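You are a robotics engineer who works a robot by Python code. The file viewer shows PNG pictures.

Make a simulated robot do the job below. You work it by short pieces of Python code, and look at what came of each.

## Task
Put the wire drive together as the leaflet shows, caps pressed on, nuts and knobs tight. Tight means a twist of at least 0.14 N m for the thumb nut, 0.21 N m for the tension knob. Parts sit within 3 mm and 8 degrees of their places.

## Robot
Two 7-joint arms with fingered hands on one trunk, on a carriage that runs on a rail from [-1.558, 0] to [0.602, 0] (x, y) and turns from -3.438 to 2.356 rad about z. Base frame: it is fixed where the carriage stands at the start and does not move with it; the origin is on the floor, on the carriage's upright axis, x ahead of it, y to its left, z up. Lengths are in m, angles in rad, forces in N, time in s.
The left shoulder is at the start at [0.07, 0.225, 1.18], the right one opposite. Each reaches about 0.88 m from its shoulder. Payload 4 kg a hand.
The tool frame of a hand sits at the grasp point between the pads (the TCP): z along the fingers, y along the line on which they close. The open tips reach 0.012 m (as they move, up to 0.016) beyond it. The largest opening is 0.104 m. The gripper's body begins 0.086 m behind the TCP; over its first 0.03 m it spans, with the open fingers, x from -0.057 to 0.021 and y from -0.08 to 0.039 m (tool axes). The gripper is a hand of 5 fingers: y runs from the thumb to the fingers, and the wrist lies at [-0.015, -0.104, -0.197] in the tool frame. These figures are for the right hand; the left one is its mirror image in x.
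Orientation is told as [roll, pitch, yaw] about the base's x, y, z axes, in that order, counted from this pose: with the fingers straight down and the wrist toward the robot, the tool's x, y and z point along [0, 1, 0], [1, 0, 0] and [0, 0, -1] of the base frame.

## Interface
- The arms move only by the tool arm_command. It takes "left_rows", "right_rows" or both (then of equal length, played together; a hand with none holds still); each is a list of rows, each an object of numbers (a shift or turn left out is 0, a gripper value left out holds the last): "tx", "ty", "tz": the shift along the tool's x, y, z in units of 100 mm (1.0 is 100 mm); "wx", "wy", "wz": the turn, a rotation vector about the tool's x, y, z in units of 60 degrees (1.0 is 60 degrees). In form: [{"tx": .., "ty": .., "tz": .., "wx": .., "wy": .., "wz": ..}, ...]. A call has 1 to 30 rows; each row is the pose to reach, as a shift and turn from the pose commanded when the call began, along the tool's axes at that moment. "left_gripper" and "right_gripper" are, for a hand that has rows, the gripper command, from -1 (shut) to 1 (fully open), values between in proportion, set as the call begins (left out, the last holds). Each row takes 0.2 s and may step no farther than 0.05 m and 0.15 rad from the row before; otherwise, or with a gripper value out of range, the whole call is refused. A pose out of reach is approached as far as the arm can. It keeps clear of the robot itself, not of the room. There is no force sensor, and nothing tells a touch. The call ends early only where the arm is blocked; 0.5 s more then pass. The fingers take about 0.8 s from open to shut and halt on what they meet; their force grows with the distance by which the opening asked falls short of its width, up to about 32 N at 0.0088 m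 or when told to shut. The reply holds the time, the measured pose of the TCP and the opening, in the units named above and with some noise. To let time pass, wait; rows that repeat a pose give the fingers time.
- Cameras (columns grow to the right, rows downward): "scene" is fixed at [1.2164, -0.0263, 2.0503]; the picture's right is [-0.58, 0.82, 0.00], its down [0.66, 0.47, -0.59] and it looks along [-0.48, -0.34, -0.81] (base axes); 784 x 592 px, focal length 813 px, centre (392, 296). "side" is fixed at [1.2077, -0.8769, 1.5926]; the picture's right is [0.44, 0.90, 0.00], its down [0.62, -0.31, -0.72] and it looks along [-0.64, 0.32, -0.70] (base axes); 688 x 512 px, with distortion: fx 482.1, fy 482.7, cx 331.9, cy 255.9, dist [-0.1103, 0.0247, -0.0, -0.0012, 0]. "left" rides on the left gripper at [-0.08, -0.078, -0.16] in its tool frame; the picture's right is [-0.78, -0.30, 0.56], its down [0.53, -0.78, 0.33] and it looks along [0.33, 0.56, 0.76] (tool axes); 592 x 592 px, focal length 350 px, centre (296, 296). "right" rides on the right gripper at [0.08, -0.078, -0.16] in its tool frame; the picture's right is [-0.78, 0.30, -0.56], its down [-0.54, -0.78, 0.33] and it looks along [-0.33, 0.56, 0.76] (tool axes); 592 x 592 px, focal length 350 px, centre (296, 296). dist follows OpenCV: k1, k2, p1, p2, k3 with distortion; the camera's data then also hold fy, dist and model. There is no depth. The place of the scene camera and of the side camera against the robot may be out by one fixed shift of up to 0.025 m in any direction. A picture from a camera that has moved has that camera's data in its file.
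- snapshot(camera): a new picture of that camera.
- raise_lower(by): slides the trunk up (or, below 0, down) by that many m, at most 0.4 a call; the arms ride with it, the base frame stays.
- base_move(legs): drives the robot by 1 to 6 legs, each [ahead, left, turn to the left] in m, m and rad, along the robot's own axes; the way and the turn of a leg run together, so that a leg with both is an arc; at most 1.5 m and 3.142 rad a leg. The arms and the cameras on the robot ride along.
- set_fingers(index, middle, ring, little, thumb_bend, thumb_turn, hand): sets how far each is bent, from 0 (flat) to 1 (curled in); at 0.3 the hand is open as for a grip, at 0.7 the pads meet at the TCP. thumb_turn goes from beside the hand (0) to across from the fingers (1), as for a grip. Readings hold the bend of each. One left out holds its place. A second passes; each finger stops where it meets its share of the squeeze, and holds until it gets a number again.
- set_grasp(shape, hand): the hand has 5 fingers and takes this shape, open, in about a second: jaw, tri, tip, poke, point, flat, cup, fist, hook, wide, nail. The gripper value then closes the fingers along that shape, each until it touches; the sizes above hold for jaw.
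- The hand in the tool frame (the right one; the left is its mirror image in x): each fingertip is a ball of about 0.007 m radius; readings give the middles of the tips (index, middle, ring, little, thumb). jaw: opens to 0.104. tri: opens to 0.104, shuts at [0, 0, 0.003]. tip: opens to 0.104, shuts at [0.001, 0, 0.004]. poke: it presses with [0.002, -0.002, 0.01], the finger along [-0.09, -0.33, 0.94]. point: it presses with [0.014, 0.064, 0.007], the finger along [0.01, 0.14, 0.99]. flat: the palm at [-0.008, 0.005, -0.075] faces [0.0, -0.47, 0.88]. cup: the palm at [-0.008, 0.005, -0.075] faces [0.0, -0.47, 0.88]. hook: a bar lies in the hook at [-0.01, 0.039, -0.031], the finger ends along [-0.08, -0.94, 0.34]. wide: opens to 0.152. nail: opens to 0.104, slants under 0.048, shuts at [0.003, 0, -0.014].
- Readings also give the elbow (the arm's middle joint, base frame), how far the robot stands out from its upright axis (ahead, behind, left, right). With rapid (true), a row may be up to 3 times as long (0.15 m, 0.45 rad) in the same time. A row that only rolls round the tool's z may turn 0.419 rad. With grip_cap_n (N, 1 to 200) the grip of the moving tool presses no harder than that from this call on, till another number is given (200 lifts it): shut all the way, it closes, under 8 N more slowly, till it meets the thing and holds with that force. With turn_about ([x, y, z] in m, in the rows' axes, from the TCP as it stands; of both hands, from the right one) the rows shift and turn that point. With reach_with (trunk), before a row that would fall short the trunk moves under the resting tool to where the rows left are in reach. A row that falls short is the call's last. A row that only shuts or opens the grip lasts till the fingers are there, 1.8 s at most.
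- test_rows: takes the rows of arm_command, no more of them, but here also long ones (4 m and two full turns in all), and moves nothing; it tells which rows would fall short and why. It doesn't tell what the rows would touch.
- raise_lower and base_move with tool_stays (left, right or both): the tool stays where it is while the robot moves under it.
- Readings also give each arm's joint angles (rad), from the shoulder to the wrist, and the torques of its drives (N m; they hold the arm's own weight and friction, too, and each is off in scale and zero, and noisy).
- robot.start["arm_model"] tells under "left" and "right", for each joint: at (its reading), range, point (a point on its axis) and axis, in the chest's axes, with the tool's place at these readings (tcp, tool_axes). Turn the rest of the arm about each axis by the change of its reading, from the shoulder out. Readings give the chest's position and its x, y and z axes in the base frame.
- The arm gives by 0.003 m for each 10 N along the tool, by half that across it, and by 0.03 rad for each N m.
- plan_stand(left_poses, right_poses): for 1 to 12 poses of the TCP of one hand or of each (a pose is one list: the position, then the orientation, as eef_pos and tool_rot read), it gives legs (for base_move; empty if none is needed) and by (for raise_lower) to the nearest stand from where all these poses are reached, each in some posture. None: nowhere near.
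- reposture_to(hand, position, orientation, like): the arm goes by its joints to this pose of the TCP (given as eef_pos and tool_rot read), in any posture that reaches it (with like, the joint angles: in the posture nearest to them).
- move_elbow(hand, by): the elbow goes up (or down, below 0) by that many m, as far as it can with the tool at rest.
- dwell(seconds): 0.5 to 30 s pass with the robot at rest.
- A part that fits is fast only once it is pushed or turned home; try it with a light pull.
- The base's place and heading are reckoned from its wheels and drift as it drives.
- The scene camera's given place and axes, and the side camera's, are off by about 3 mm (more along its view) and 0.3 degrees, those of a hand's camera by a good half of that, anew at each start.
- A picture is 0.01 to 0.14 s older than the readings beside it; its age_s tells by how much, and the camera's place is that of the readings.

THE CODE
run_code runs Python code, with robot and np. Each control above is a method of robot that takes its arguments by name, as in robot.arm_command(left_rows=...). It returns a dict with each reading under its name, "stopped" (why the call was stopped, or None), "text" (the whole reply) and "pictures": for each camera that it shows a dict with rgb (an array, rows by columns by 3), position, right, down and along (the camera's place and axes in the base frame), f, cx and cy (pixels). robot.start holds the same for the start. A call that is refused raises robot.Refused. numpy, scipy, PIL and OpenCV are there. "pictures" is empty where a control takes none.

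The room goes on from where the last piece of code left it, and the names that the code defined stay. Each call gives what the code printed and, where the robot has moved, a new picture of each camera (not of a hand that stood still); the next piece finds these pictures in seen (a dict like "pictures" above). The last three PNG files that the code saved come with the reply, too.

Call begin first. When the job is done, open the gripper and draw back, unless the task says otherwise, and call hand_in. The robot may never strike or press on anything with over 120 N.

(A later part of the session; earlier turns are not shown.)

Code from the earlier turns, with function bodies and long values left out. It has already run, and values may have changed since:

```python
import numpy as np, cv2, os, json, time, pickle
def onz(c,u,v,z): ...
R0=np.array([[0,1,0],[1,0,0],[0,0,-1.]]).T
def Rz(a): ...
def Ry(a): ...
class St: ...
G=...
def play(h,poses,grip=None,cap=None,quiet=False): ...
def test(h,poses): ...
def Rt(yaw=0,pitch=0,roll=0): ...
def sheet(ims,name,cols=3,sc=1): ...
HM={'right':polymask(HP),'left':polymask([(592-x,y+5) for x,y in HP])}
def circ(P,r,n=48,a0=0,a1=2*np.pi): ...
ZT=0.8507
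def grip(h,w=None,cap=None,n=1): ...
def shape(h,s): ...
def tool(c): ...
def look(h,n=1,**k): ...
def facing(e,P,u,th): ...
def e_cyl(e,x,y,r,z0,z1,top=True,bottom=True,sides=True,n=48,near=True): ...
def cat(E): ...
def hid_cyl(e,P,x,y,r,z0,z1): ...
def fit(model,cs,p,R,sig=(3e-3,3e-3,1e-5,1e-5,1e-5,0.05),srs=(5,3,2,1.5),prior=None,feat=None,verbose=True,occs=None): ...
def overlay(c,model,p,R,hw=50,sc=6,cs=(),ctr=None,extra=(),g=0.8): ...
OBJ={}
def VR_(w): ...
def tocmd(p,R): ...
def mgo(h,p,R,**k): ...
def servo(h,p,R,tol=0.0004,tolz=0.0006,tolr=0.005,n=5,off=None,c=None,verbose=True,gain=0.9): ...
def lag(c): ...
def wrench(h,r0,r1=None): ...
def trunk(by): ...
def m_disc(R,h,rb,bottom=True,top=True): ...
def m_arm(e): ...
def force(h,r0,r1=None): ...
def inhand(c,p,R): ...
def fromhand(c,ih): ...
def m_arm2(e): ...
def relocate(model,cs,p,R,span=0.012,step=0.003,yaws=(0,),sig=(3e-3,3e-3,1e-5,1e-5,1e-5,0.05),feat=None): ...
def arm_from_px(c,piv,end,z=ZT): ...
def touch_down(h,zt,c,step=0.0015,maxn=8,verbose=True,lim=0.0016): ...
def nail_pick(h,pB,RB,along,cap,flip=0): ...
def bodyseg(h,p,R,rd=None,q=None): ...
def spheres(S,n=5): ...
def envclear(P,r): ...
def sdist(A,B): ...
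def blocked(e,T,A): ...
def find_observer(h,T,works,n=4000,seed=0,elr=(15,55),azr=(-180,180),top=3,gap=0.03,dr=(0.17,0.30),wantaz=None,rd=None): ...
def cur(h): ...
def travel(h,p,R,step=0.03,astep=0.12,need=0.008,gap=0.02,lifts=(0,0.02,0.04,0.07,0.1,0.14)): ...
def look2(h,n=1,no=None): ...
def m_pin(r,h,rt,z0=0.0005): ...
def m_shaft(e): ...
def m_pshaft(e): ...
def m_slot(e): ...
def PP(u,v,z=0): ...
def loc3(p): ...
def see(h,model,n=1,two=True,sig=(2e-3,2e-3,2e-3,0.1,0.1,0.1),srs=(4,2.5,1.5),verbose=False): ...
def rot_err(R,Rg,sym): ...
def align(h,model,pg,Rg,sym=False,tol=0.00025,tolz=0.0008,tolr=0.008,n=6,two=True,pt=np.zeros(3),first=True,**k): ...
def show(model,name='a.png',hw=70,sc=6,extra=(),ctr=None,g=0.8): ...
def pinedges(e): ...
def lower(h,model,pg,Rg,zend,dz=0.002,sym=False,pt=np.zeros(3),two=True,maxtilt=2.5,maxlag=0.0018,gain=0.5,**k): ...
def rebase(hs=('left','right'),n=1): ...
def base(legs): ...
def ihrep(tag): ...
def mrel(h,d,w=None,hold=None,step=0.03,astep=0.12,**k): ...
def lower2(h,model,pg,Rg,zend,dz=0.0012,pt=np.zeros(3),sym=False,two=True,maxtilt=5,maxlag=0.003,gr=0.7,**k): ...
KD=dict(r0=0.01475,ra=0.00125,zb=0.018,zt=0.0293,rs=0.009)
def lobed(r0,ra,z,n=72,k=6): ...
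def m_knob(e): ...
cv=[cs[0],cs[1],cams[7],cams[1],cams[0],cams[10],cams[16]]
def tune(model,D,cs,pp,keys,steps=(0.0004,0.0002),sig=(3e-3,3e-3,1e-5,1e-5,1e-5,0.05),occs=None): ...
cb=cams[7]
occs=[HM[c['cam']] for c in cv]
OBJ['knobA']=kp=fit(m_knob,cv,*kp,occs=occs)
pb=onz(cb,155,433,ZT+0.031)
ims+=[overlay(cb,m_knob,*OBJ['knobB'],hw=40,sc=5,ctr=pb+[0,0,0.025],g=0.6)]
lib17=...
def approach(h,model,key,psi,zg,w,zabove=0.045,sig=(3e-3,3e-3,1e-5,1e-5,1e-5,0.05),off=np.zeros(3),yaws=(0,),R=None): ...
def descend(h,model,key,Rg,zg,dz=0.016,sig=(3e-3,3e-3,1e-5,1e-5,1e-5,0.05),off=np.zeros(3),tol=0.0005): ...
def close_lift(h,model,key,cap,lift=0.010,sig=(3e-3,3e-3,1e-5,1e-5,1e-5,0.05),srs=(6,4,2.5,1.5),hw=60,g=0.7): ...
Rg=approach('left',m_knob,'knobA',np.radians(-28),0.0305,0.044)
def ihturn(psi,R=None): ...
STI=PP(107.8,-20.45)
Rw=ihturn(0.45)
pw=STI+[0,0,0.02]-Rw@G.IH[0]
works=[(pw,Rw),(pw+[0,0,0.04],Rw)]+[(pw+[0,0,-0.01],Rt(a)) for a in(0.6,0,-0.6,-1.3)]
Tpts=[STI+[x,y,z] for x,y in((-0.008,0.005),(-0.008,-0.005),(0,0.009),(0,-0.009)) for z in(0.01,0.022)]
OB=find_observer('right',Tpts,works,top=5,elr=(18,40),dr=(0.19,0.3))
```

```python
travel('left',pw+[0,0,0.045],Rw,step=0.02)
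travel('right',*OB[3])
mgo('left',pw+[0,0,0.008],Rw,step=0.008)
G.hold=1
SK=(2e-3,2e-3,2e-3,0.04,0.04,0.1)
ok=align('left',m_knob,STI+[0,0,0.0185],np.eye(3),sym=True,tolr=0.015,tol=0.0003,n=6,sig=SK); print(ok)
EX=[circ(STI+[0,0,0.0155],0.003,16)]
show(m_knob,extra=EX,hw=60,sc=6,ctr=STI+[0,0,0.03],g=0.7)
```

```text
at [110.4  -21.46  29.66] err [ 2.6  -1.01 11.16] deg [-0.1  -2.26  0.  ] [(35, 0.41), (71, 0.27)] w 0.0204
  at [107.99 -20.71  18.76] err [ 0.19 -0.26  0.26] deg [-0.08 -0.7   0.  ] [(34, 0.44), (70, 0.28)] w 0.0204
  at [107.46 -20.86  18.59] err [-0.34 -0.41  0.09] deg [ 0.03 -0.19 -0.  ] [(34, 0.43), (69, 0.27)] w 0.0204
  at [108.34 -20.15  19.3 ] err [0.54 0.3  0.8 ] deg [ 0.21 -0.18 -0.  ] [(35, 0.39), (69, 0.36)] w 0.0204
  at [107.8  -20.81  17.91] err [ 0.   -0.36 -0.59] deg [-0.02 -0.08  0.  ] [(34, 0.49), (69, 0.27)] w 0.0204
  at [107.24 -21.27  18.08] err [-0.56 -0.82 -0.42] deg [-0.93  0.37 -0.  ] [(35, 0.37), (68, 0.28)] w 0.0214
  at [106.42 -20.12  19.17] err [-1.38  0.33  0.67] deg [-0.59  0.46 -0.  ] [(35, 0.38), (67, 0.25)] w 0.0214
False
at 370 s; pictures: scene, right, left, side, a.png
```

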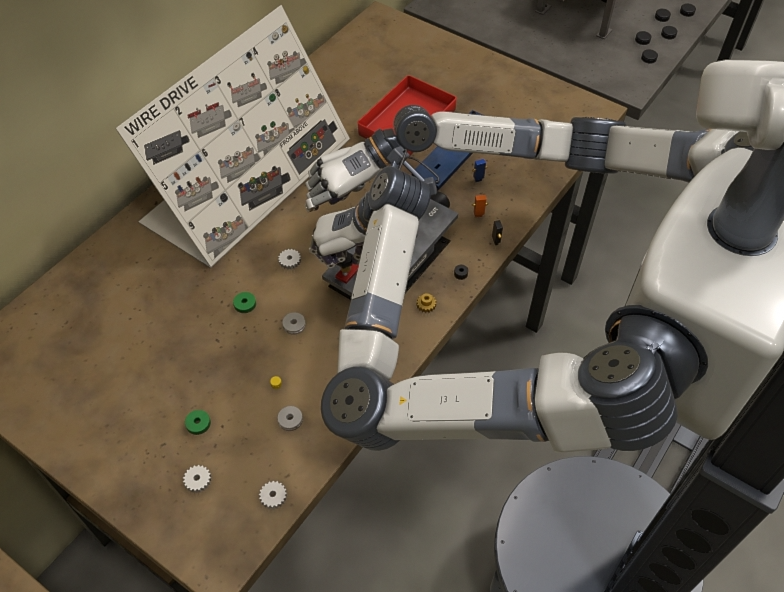

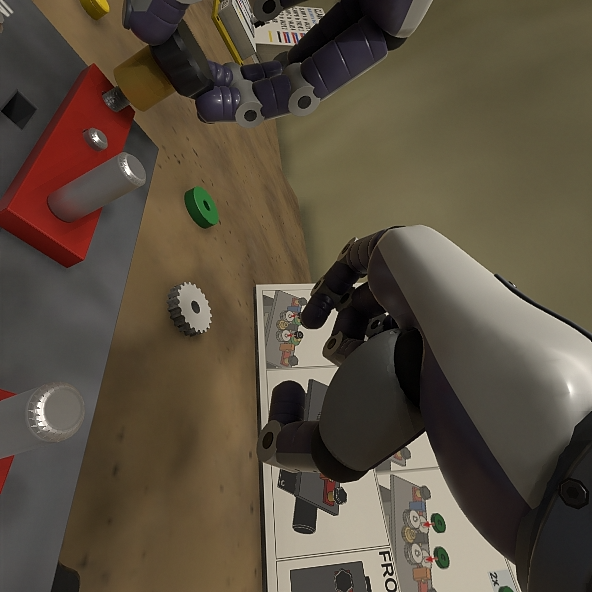

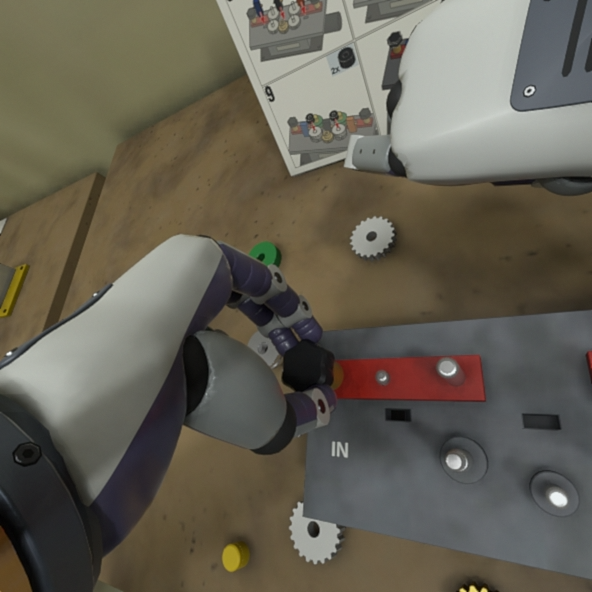

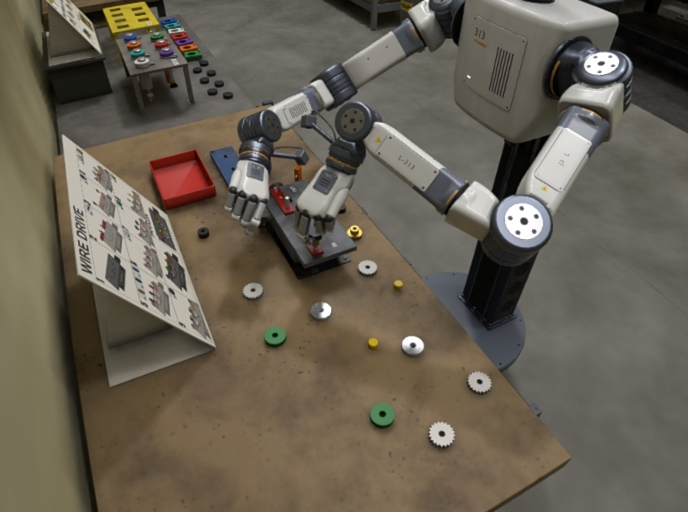

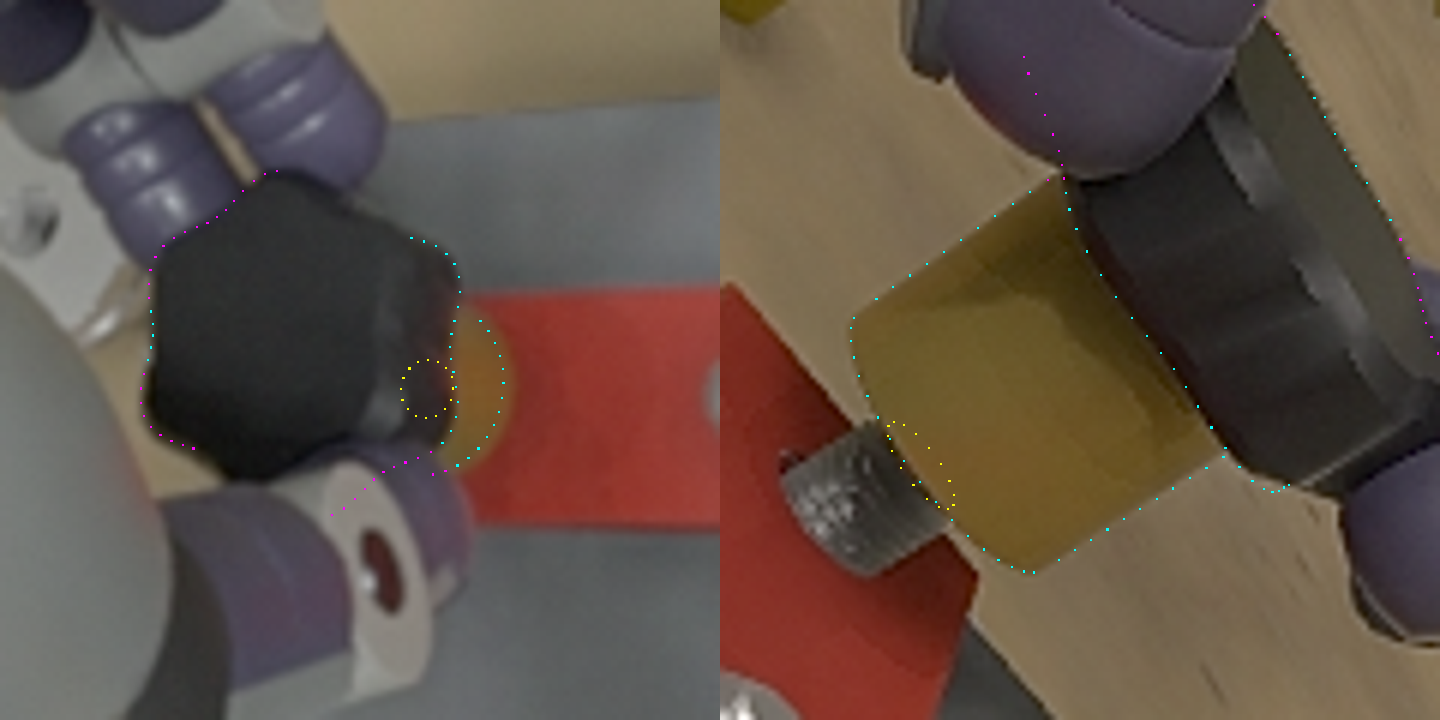

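```python
LOGF=lambda im: 70*np.log(im+14)
_fit0=fit
def fit(model,cs,p,R,feat=None,**k): return _fit0(model,cs,p,R,feat=feat or LOGF,**k)
pp=see('left',m_knob,n=3,sig=SK,verbose=True); print(loc3(pp[0]))
pp=see('left',m_knob,n=3,sig=SK,verbose=True); print(loc3(pp[0]))
show(m_knob,extra=EX,hw=60,sc=6,ctr=STI+[0,0,0.03],g=0.7)
```

```text
fit p [ 0.5585 -0.5907  0.9318] rv deg [ 0.46  0.41 90.45] n/med [(32, 0.35), (68, 0.25)]
[106.55 -20.2   19.02]
fit p [ 0.5585 -0.5907  0.9319] rv deg [ 0.47  0.39 90.31] n/med [(32, 0.33), (67, 0.23)]
[106.55 -20.2   19.07]
at 370 s; pictures: a.png
```

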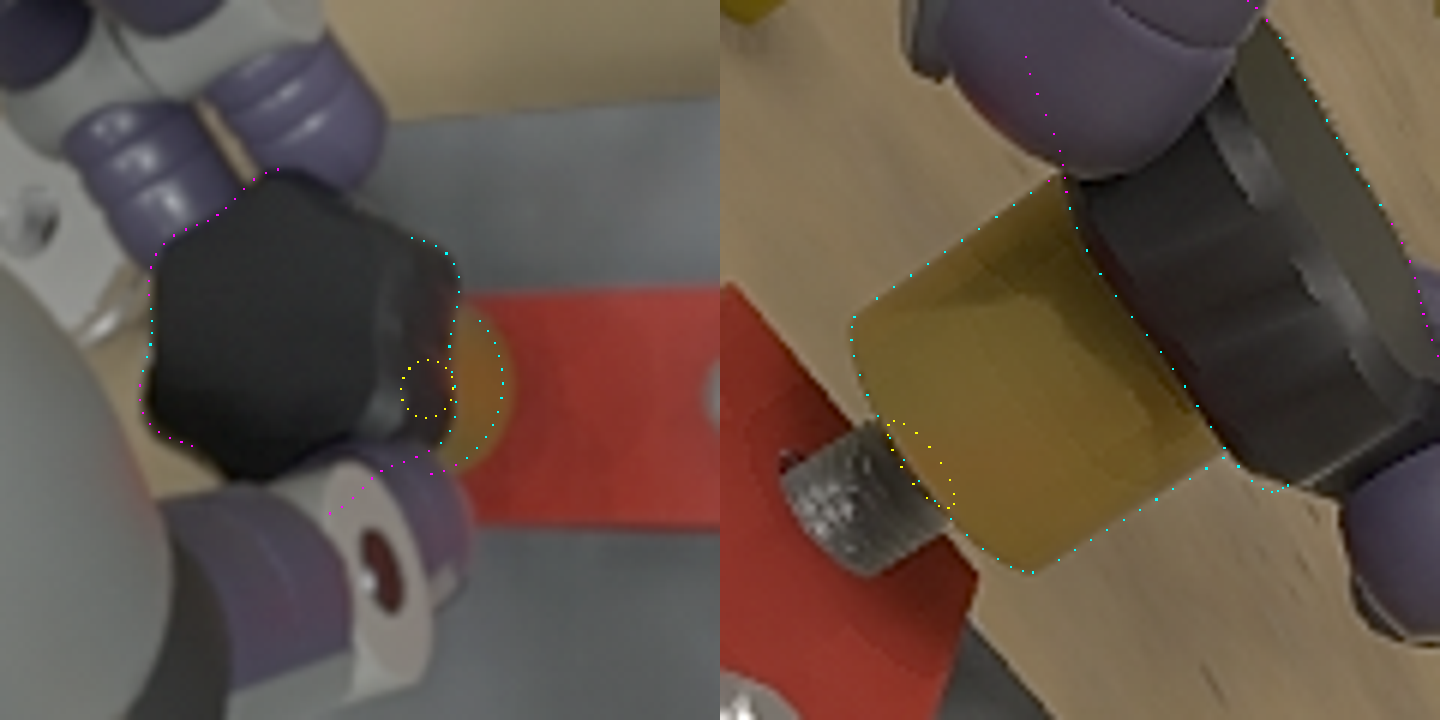

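```python
def m_knob(e):
    d=KD; h=np.r_[e[:2],0]/np.linalg.norm(e[:2])
    P,T,u=lobed(d['r0']-0.0007,d['ra'],d['zt']); k=u@h<-0.25; E=[(P[k],T[k])]
    P,T,u=lobed(d['r0']-0.0003,d['ra'],d['zb']); k=(u@h>0.3)&facing(e,P,u,0.1); E.append((P[k],T[k]))
    P,T=cat(e_cyl(e,0,0,d['rs'],0.0003,d['zb'],top=False,n=80)); k=~hid_cyl(e,P,0,0,d['r0']+0.0015,d['zb'],d['zt']); E.append((P[k],T[k]))
    return cat(E)
for ty in(-0.05,0,0.05):
    p_,R_=G.pp; c0=p_+R_@[0,0,0.028]; R2=Ry(ty)@R_; pp=fit(m_knob,G.cs,c0-R2@[0,0,0.028],R2,sig=(3e-3,3e-3,3e-3,0.1,0.1,0.1),srs=(4,4,3,2.5,2)); print(loc3(pp[0]),np.degrees(rot_err(pp[1],np.eye(3),True)))
G.pp=pp; G.IH=inhand(G.cs[0],*pp); show(m_knob,extra=EX,hw=60,sc=6,ctr=STI+[0,0,0.03],g=0.7)
```

```text
fit p [ 0.5571 -0.5905  0.9323] rv deg [ 2.29  1.33 92.68] n/med [(51, 0.37), (86, 0.4)]
[105.1  -20.03  19.51] [ 1.4358 -2.2218  0.    ]
fit p [ 0.5571 -0.5905  0.9323] rv deg [ 2.39  1.31 92.61] n/med [(51, 0.33), (86, 0.41)]
[105.06 -20.01  19.52] [ 1.4145 -2.326   0.    ]
fit p [ 0.557  -0.5905  0.9323] rv deg [ 2.48  1.21 92.73] n/med [(51, 0.31), (86, 0.44)]
[105.02 -19.99  19.53] [ 1.3294 -2.4204  0.    ]
at 370 s; pictures: a.png
```

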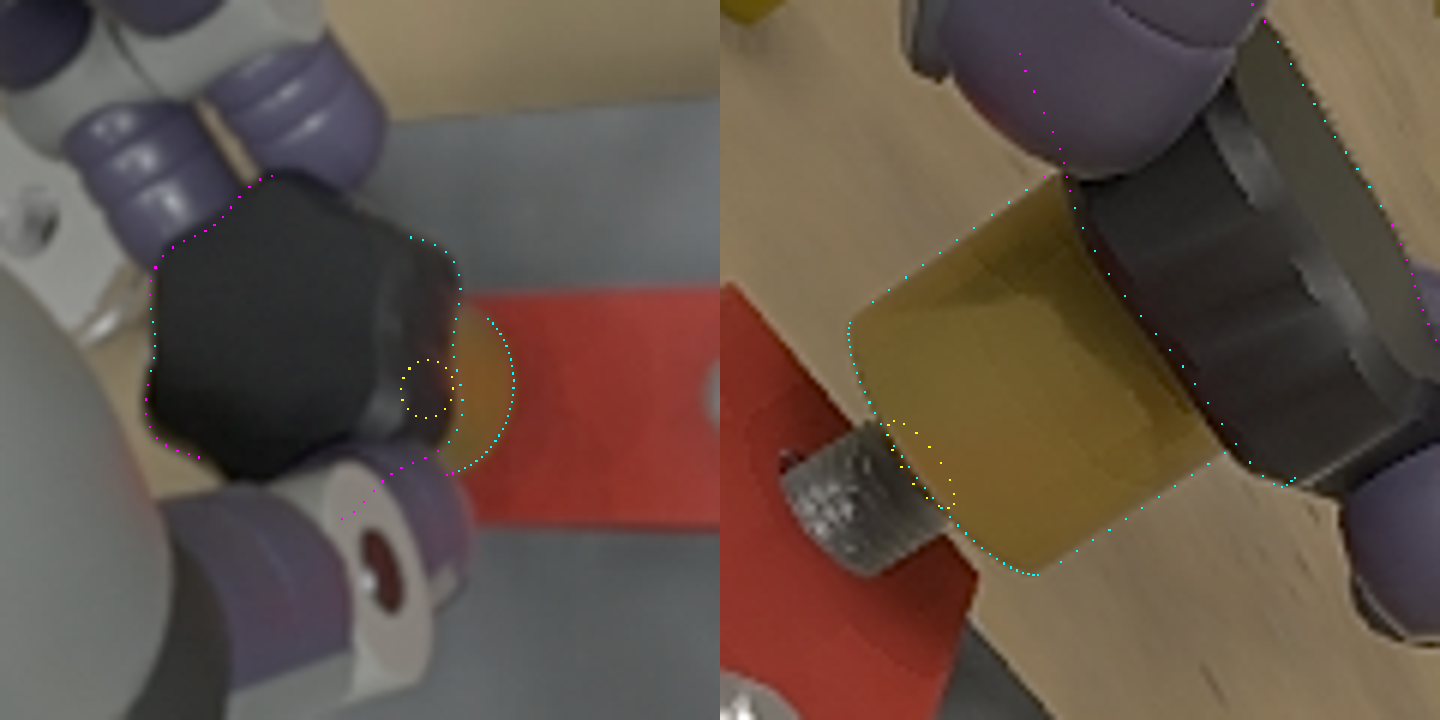

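```python
KW=dict(sig=(2e-3,2e-3,2e-3,0.03,0.03,0.1),srs=(4,3,2.5,2))
ok=align('left',m_knob,STI+[0,0,0.0185],np.eye(3),sym=True,tolr=0.02,tol=0.00035,tolz=0.0012,n=6,first=False,**KW); print(ok)
print(lower('left',m_knob,STI,np.eye(3),7.0,dz=0.0012,sym=True,maxlag=0.0022,maxtilt=4,**KW))
show(m_knob,extra=EX,hw=60,sc=6,ctr=STI+[0,0,0.03],g=0.7)
```

```text
at [105.02 -19.99  19.53] err [-2.78  0.46  1.03] deg [-1.33  2.42 -0.  ] [(51, 0.31), (86, 0.44)] w 0.0214
  at [109.01 -20.32  17.61] err [ 1.21  0.13 -0.89] deg [ 0.67 -0.62 -0.  ] [(49, 0.35), (85, 0.3)] w 0.0214
  at [109.01 -20.88  18.6 ] err [ 1.21 -0.43  0.1 ] deg [ 0.23 -1.22 -0.  ] [(49, 0.49), (86, 0.27)] w 0.0213
  at [107.74 -19.67  19.86] err [-0.06  0.78  1.36] deg [ 0.3  -0.52 -0.  ] [(49, 0.75), (86, 0.27)] w 0.0213
  at [107.48 -20.06  18.25] err [-0.32  0.39 -0.25] deg [ 0.43 -0.23 -0.  ] [(49, 0.48), (84, 0.31)] w 0.0213
  at [107.36 -20.37  18.  ] err [-0.44  0.08 -0.5 ] deg [ 0.45 -0.11 -0.  ] [(50, 0.42), (85, 0.33)] w 0.0213
  at [107.4  -20.39  17.96] err [-0.4   0.06 -0.54] deg [ 0.39 -0.13 -0.  ] [(50, 0.47), (85, 0.3)] w 0.0213
False
  at [107.31 -20.34  16.91] lag 0.14 deg [ 0.43 -0.12 -0.  ] [(50, 0.35), (85, 0.3)] w 0.0213 F [-0.2 -1.2 -0.7]
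  at [107.46 -20.23  15.23] lag -0.33 deg [ 1.37  0.92 -0.  ] [(49, 0.3), (86, 0.51)] w 0.0213 F [-0.3 -0.8 -0.5]
  at [108.24 -19.81  14.15] lag -0.21 deg [ 0.83  0.46 -0.  ] [(49, 0.33), (85, 0.33)] w 0.0213 F [-0.2 -0.2 -0.5]
  at [107.83 -20.46  13.48] lag 0.32 deg [ 1.01  0.38 -0.  ] [(49, 0.33), (83, 0.37)] w 0.0213 F [-0.3 -0.1  0.2]
  at [108.04 -20.53  12.14] lag 0.18 deg [ 0.64 -0.94 -0.  ] [(44, 0.23), (83, 0.32)] w 0.0209 F [ 0.8 -0.2 -0.4]
  at [108.2  -20.53  12.2 ] lag 1.44 deg [ 0.06 -1.55 -0.  ] [(45, 0.23), (83, 0.38)] w 0.0208 F [ 0.5  0.1 -2.5]
  at [108.12 -20.52  12.  ] lag 2.44 deg [ 0.61 -0.89 -0.  ] [(49, 0.22), (87, 0.46)] w 0.0213 F [ 0.7 -1.  -4.2]
lag
at 378 s; pictures: scene, left, side, a.png
```

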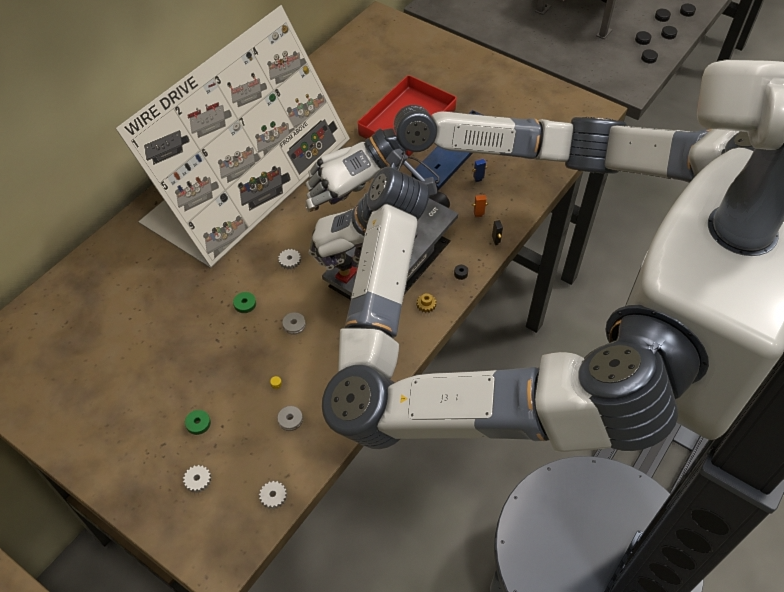

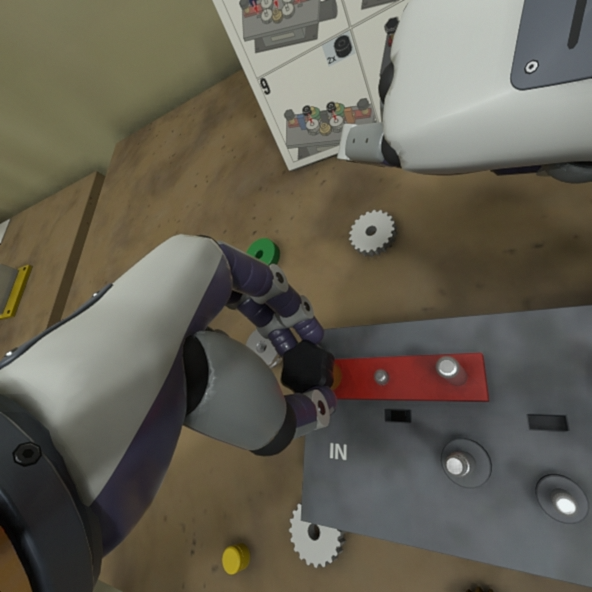

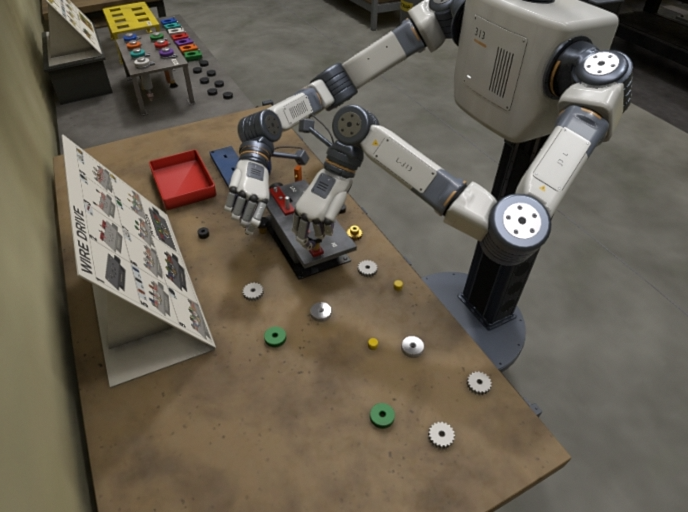

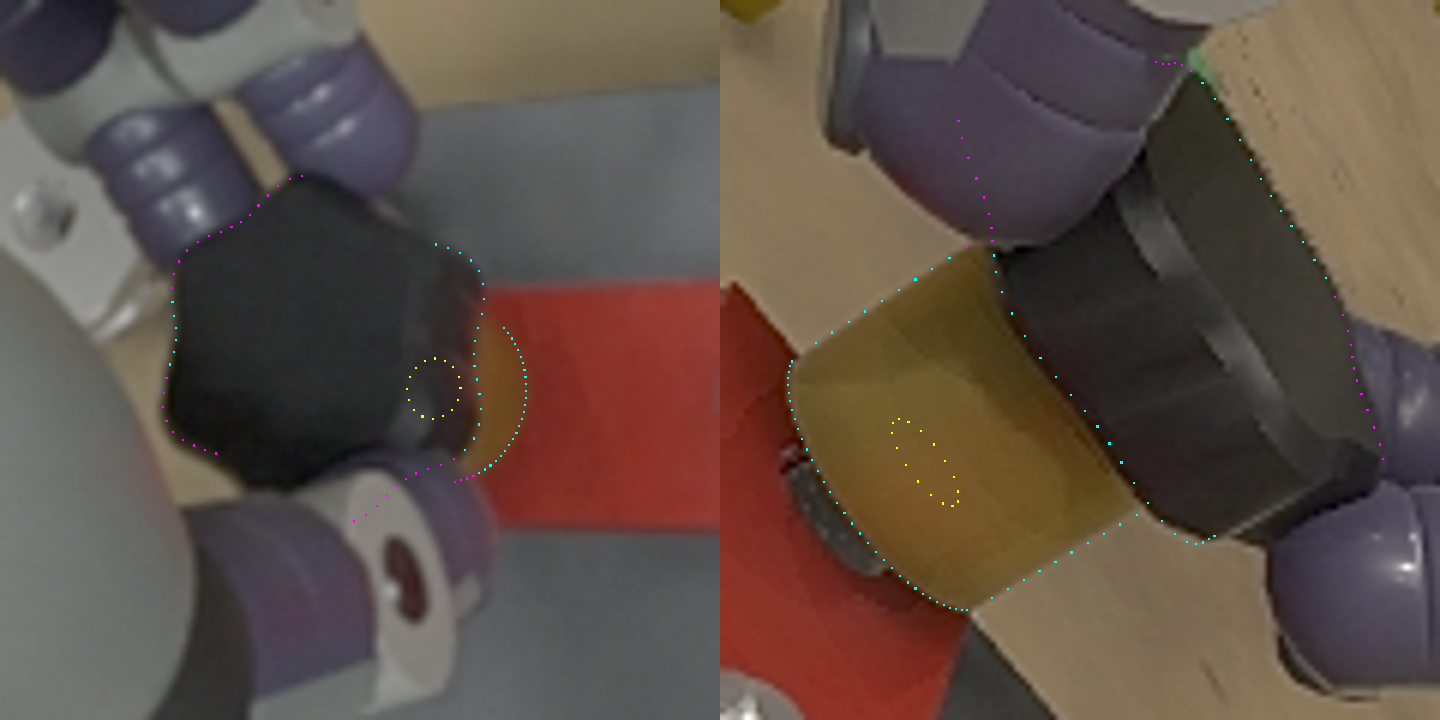

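```python
lib18 = r'''
def yaw_of(R): return np.arctan2(R[1,0],R[0,0])
def arc(h,ax,ang,dz=0,astep=0.1,hold=1):
    "turn the commanded pose about the upright line through ax (commanded frame)"
    p,R=cur(h); n=max(1,int(np.ceil(abs(ang)/astep))); a=[]
    for k in range(1,n+1):
        Q=Rz(ang*k/n); a.append(tocmd(ax+Q@(p-ax)+[0,0,dz*k/n],Q@R))
    return play(h,a+[a[-1]]*hold)
def cmd_axis(c,P):
    "where the world point P lies in the commanded frame"
    l=lag(c)[0]/1000; return np.array(P)-l
'''
open('lib18.py','w').write(lib18); exec(lib18)
print(test('left',[tocmd(STI+Rz(a)@(cur('left')[0]-STI),Rz(a)@cur('left')[1]) for a in(-0.5,-1,-1.5,-1.9)])[:150])
AX=cmd_axis(G.cs[0],STI); r0=G.last; y0=yaw_of(G.pp[1]); h0=yaw_of(tool(G.cs[0])[1]); LOG=[]
for k in range(6):
    arc('left',AX,-0.29,dz=-0.0001)
    p_,R_=see('left',m_knob,**KW); w_=wrench('left',r0)
    print(k,'hand %.1f knob %.1f'%(np.degrees(yaw_of(tool(G.cs[0])[1])-h0),np.degrees(yaw_of(R_)-y0)),loc3(p_),'tilt',np.degrees(rot_err(R_,np.eye(3),True)).round(1),'lag',lag(G.cs[0])[0].round(1),'w',G.last['left_gripper_width'],w_.round(2),G.last['left_joint torques'][4:],[(a,round(b,2)) for a,b in G.fitq])
    if np.degrees(np.linalg.norm(rot_err(R_,np.eye(3),True)))>5 or np.linalg.norm(p_[:2]-STI[:2])>0.002: break
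show(m_knob,extra=EX,hw=60,sc=6,ctr=STI+[0,0,0.03],g=0.7)
```

```text
every row is in reach
left fingertips at the last pose, as now bent (base frame): [[0.543, -0.584, 0.948], [0.544, -0.602, 0.948], [0.564, -0.619, 1.0
0 hand -16.2 knob -15.7 [108.18 -20.5   12.18] tilt [ 0.1  1.7 -0. ] lag [ 0.5 -0.6  4.2] w 0.0211 [ 6.03  3.75 -0.73 -1.02  1.21 -0.76] [-0.54, 0.13, -0.13] [(44, 0.41), (95, 0.37)]
1 hand -33.1 knob -33.4 [108.12 -20.67  12.15] tilt [ 0.1  2.1 -0. ] lag [ 0.4 -0.8  4.1] w 0.0211 [ 1.75 -2.11 -0.78 -0.07  0.8  -0.55] [-0.49, 0.61, -0.06] [(39, 0.27), (95, 0.34)]
2 hand -49.6 knob -48.0 [108.46 -20.66  11.73] tilt [-0.3  2.5  0. ] lag [ 0.1 -0.9  4.4] w 0.0204 [ 3.97 -1.94  1.13 -0.26  1.59 -0.77] [-0.48, 1.13, -0.02] [(41, 0.36), (96, 0.26)]
3 hand -66.0 knob -63.2 [108.25 -20.66  11.97] tilt [-0.1  2.7  0. ] lag [-0.1 -0.5  4.3] w 0.0198 [ 4.55 -1.49 -0.7  -0.41  1.85 -0.63] [-0.34, 1.08, -0.09] [(44, 0.19), (85, 0.27)]
4 hand -83.0 knob -81.5 [108.13 -20.66  11.96] tilt [ 0.1  2.3 -0. ] lag [ 0.2 -0.5  4.3] w 0.0198 [ 1.09 -3.23  1.62  0.11  1.16 -0.59] [-0.04, 1.12, -0.19] [(42, 0.29), (71, 0.28)]
5 hand -99.7 knob -96.2 [107.82 -20.65  11.81] tilt [-0.1  0.7  0. ] lag [ 0.5 -0.6  4.4] w 0.0198 [-0.68 -3.59  1.8  -0.13  0.97 -0.22] [-0.05, 1.44, -0.2] [(45, 0.12), (54, 0.25)]
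at 385 s; pictures: scene, left, side, a.png
```

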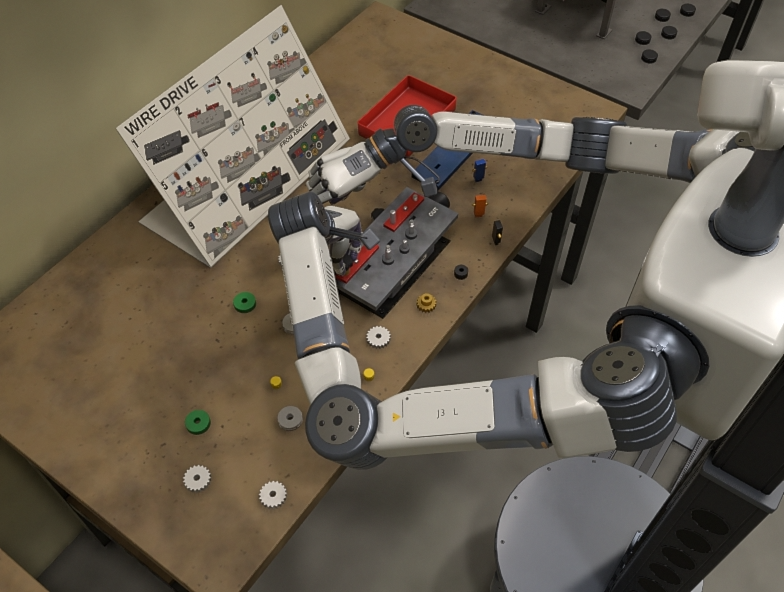

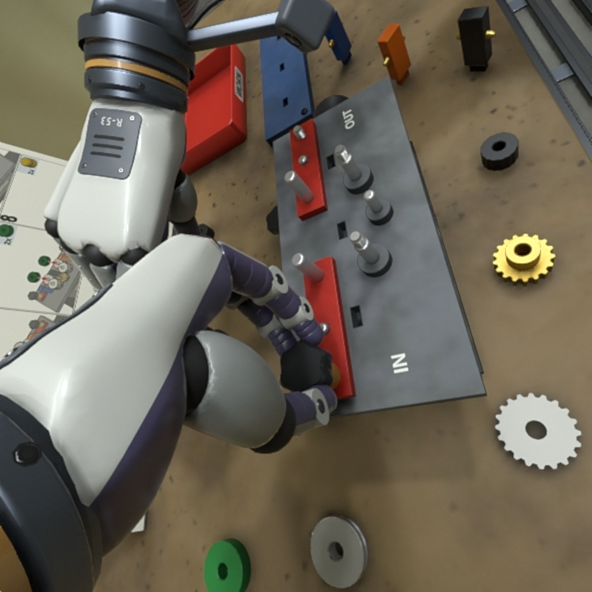

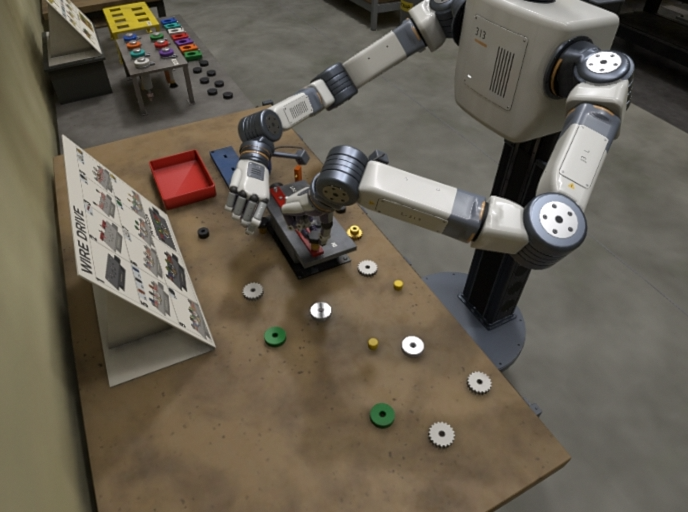

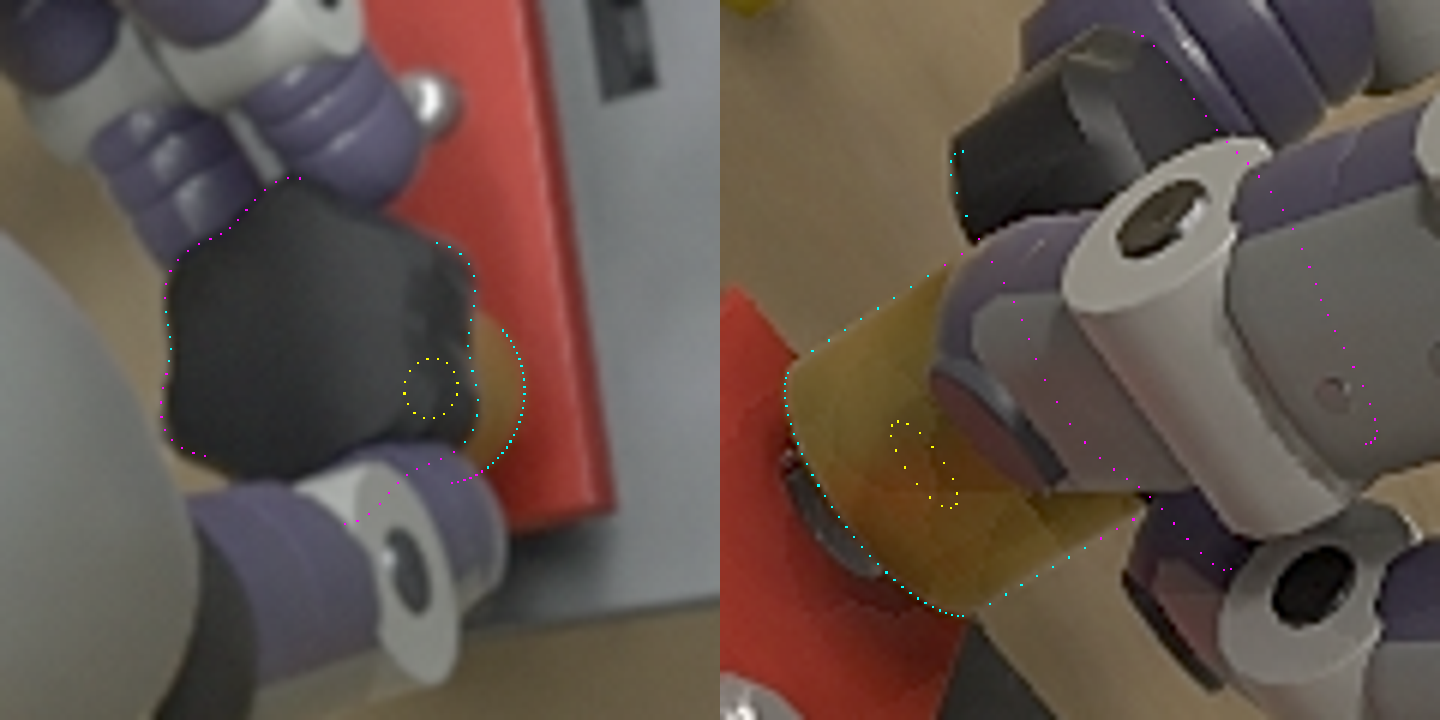

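```python
lib19 = r'''
def fit_on_axis(model,cs,P,z,yaw,dy=(0,),srs=(3,2.5,2),sxy=3e-4):
    best=None
    for d in dy:
        p0=np.array([P[0],P[1],z]); pp=fit(model,cs,p0,Rz(yaw+d),sig=(sxy,sxy,1e-3,1e-5,1e-5,0.2),srs=srs,verbose=False)
        sc=sum(a*np.exp(-(b/0.5)**2) for a,b in G.fitq)
        if best is None or sc>best[0]: best=(sc,pp,G.fitq)
    G.fitq=best[2]; G.pp=best[1]; G.cs=cs; return best[1]
def wrap(a,per=2*np.pi): return (a+per/2)%per-per/2
def stroke(h,model,P,K,psi0,span,cap,wopen,zg,nseg=4,off=np.array([0,-0.0011,0]),per=np.pi/3,two=True,press=0.0008,lagmax=12):
    "K: dict with the part's z and yaw. Open, swing back to psi0, grip, turn clockwise by span"
    grip(h,wopen); c=look(h); ax=cmd_axis(c,P); arc(h,ax,wrap(psi0-np.pi/2-yaw_of(cur(h)[1]@R0.T)+0,2*np.pi) if True else 0,astep=0.14)
    c=servo(h,np.array([P[0],P[1],K['z']+zg]),Rt(psi0),tol=0.0006,tolz=0.0008,tolr=0.015,n=3,off=off,verbose=False); ax=cmd_axis(c,P)
    grip(h,None,cap=cap); mrel(h,[0,0,-press],hold=2)
    cs=list(look2(h)) if two else [look(h)]; p_,R_=fit_on_axis(model,cs,P,K['z'],K['yaw'],dy=(0,-0.15,0.15)); K['yaw']+=wrap(yaw_of(R_)-K['yaw'],per)
    h0=yaw_of(tool(cs[0])[1]); y0=K['yaw']; rows=[]; G.r0=G.last
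    for k in range(nseg):
        arc(h,ax,-span/nseg,dz=-0.0001); cs=list(look2(h)) if two else [look(h)]
        hy=wrap(yaw_of(tool(cs[0])[1])-h0+span/2)-span/2; prev=rows[-1][0] if rows else 0; d=hy-prev
        p_,R_=fit_on_axis(model,cs,P,K['z'],K['yaw']+d,dy=(0,0.17,0.35,0.5)); K['yaw']+=d+wrap(yaw_of(R_)-K['yaw']-d-0.35,per)+0.35; K['z']=p_[2]
        lagd=np.degrees(K['yaw']-y0-hy); rows.append((hy,lagd,G.last))
        print('   hand %.0f part-lag %.1f'%(np.degrees(hy),lagd),loc3(p_),'w',G.last[h+'_gripper_width'],'tq',G.last[h+'_joint torques'],'q',np.round(G.last[h+'_joint angles'][4:],2),[(a,round(b,2)) for a,b in G.fitq])
        if lagd>lagmax or not G.ok: return rows,True
    return rows,False
'''
open('lib19.py','w').write(lib19); exec(lib19)
for a in(0.62,0.8,-1.5):
    B=spheres(bodyseg('left',STI+[0,0,0.04],Rt(a))); print(a,sdist(B,spheres(bodyseg('right',*cur('right'),q=G.last['right_joint angles']))),test('left',[tocmd(STI+[0,0,0.04],Rt(a))])[:60])
K1=dict(z=G.pp[0][2],yaw=yaw_of(G.pp[1])); print(np.degrees(K1['yaw']), yaw_of(cur('left')[1]@R0.T)+np.pi/2)
```

```text
0.62 0.047407027993790596 every row is in reach
left fingertips at the last pose, as n
0.8 0.04076645725162378 every row is in reach
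left fingertips at the last pose, as n
-1.5 0.029605373155908433 every row is in reach
left fingertips at the last pose, as n
-5.812227642905417 -1.2895453511040014
at 385 s; pictures: scene, side
```

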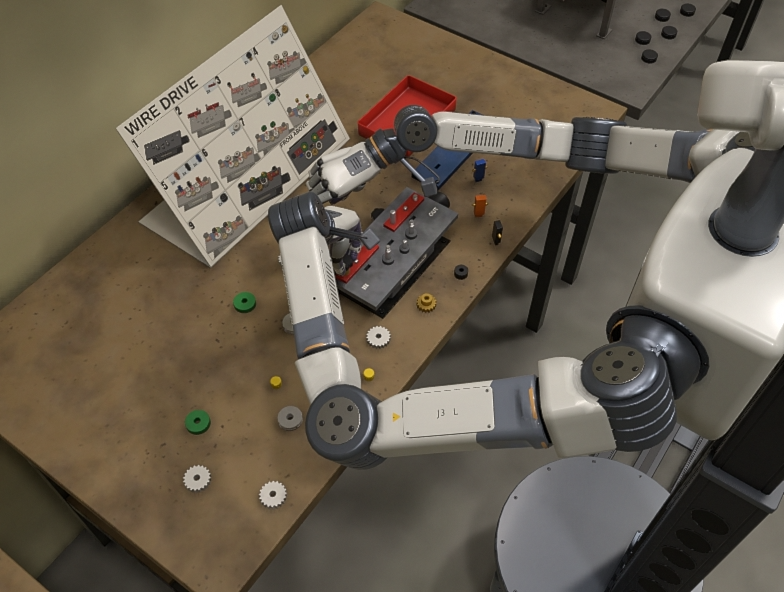

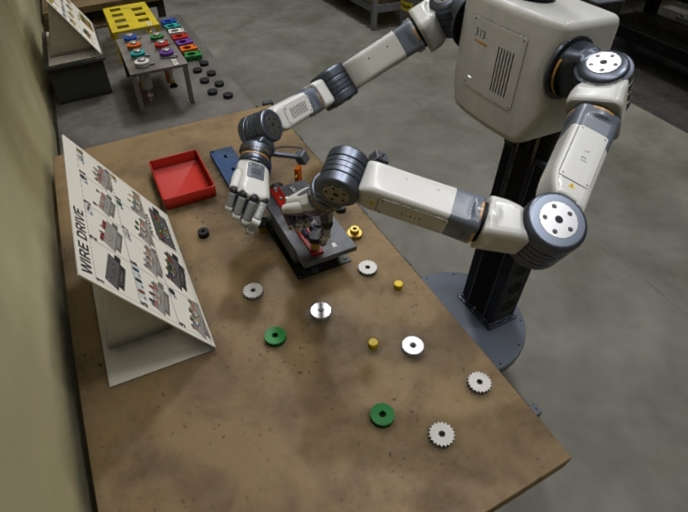

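```python
import time
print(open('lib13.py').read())
print(wrap(0.80-np.pi/2-yaw_of(cur('left')[1]@R0.T)), wrap(0.80-np.pi/2-yaw_of(Rt(0.3)@R0.T)),K1,loc3([0,0,K1['z']]))
print([k for k in G.last.keys()])
```

```text
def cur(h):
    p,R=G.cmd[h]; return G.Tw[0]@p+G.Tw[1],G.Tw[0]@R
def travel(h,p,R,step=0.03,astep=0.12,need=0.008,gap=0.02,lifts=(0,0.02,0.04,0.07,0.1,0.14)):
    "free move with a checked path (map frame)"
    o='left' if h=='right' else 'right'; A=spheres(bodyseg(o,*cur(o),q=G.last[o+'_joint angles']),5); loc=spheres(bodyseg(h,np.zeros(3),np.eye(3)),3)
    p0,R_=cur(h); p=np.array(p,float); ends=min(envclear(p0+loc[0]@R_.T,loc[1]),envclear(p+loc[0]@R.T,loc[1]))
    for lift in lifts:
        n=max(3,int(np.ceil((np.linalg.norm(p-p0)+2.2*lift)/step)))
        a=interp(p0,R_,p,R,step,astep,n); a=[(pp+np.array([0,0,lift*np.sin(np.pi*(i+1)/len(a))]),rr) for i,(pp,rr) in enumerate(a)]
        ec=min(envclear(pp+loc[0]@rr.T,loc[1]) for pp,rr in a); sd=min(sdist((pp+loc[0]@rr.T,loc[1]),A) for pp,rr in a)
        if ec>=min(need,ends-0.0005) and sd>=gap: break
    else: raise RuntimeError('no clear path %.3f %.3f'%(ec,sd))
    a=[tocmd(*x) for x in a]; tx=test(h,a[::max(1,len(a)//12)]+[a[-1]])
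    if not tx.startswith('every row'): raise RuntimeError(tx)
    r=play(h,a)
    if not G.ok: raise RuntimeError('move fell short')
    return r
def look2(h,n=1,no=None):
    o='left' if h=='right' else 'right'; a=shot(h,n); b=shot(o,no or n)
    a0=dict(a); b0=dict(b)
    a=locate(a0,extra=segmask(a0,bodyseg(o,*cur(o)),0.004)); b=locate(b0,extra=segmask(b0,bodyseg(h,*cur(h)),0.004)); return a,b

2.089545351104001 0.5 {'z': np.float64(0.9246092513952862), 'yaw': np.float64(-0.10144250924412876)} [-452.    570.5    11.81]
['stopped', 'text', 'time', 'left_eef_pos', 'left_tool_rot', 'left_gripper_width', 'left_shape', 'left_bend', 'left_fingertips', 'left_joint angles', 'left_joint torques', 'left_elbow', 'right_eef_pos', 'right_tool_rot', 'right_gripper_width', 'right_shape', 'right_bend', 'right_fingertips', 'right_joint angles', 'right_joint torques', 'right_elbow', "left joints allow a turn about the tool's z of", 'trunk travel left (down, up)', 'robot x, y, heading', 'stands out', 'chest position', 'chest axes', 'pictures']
at 385 s; pictures: none, as the robot has not moved
```

```python
t0=time.time()
rows,st=stroke('left',m_knob,STI,K1,psi0=0.80,span=2.094,cap=12,wopen=0.042,zg=0.0304)
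print(st,K1,time.time()-t0, G.last["left joints allow a turn about the tool's z of"])
show(m_knob,hw=70,sc=5,ctr=G.pp[0]+[0,0,0.015])
```

```text
hand -30 part-lag 3.5 [107.77 -20.44  11.66] w 0.0224 tq [18.78, -0.5, 9.03, 3.06, -0.49, 0.11, -0.04] q [ 0.54 -1.69  1.34] [(50, 0.17), (91, 0.48)]
   hand -60 part-lag 32.7 [107.89 -20.64  11.33] w 0.0226 tq [18.45, -0.29, 9.14, 3.25, -0.36, 0.8, 0.06] q [ 0.75 -1.32  0.86] [(40, 0.2), (93, 0.29)]
True {'z': np.float64(0.924128730406906), 'yaw': np.float64(-0.5816289944454889)} 34.322734117507935 [3.316, -2.443]
at 396 s; pictures: scene, left, side, a.png
```

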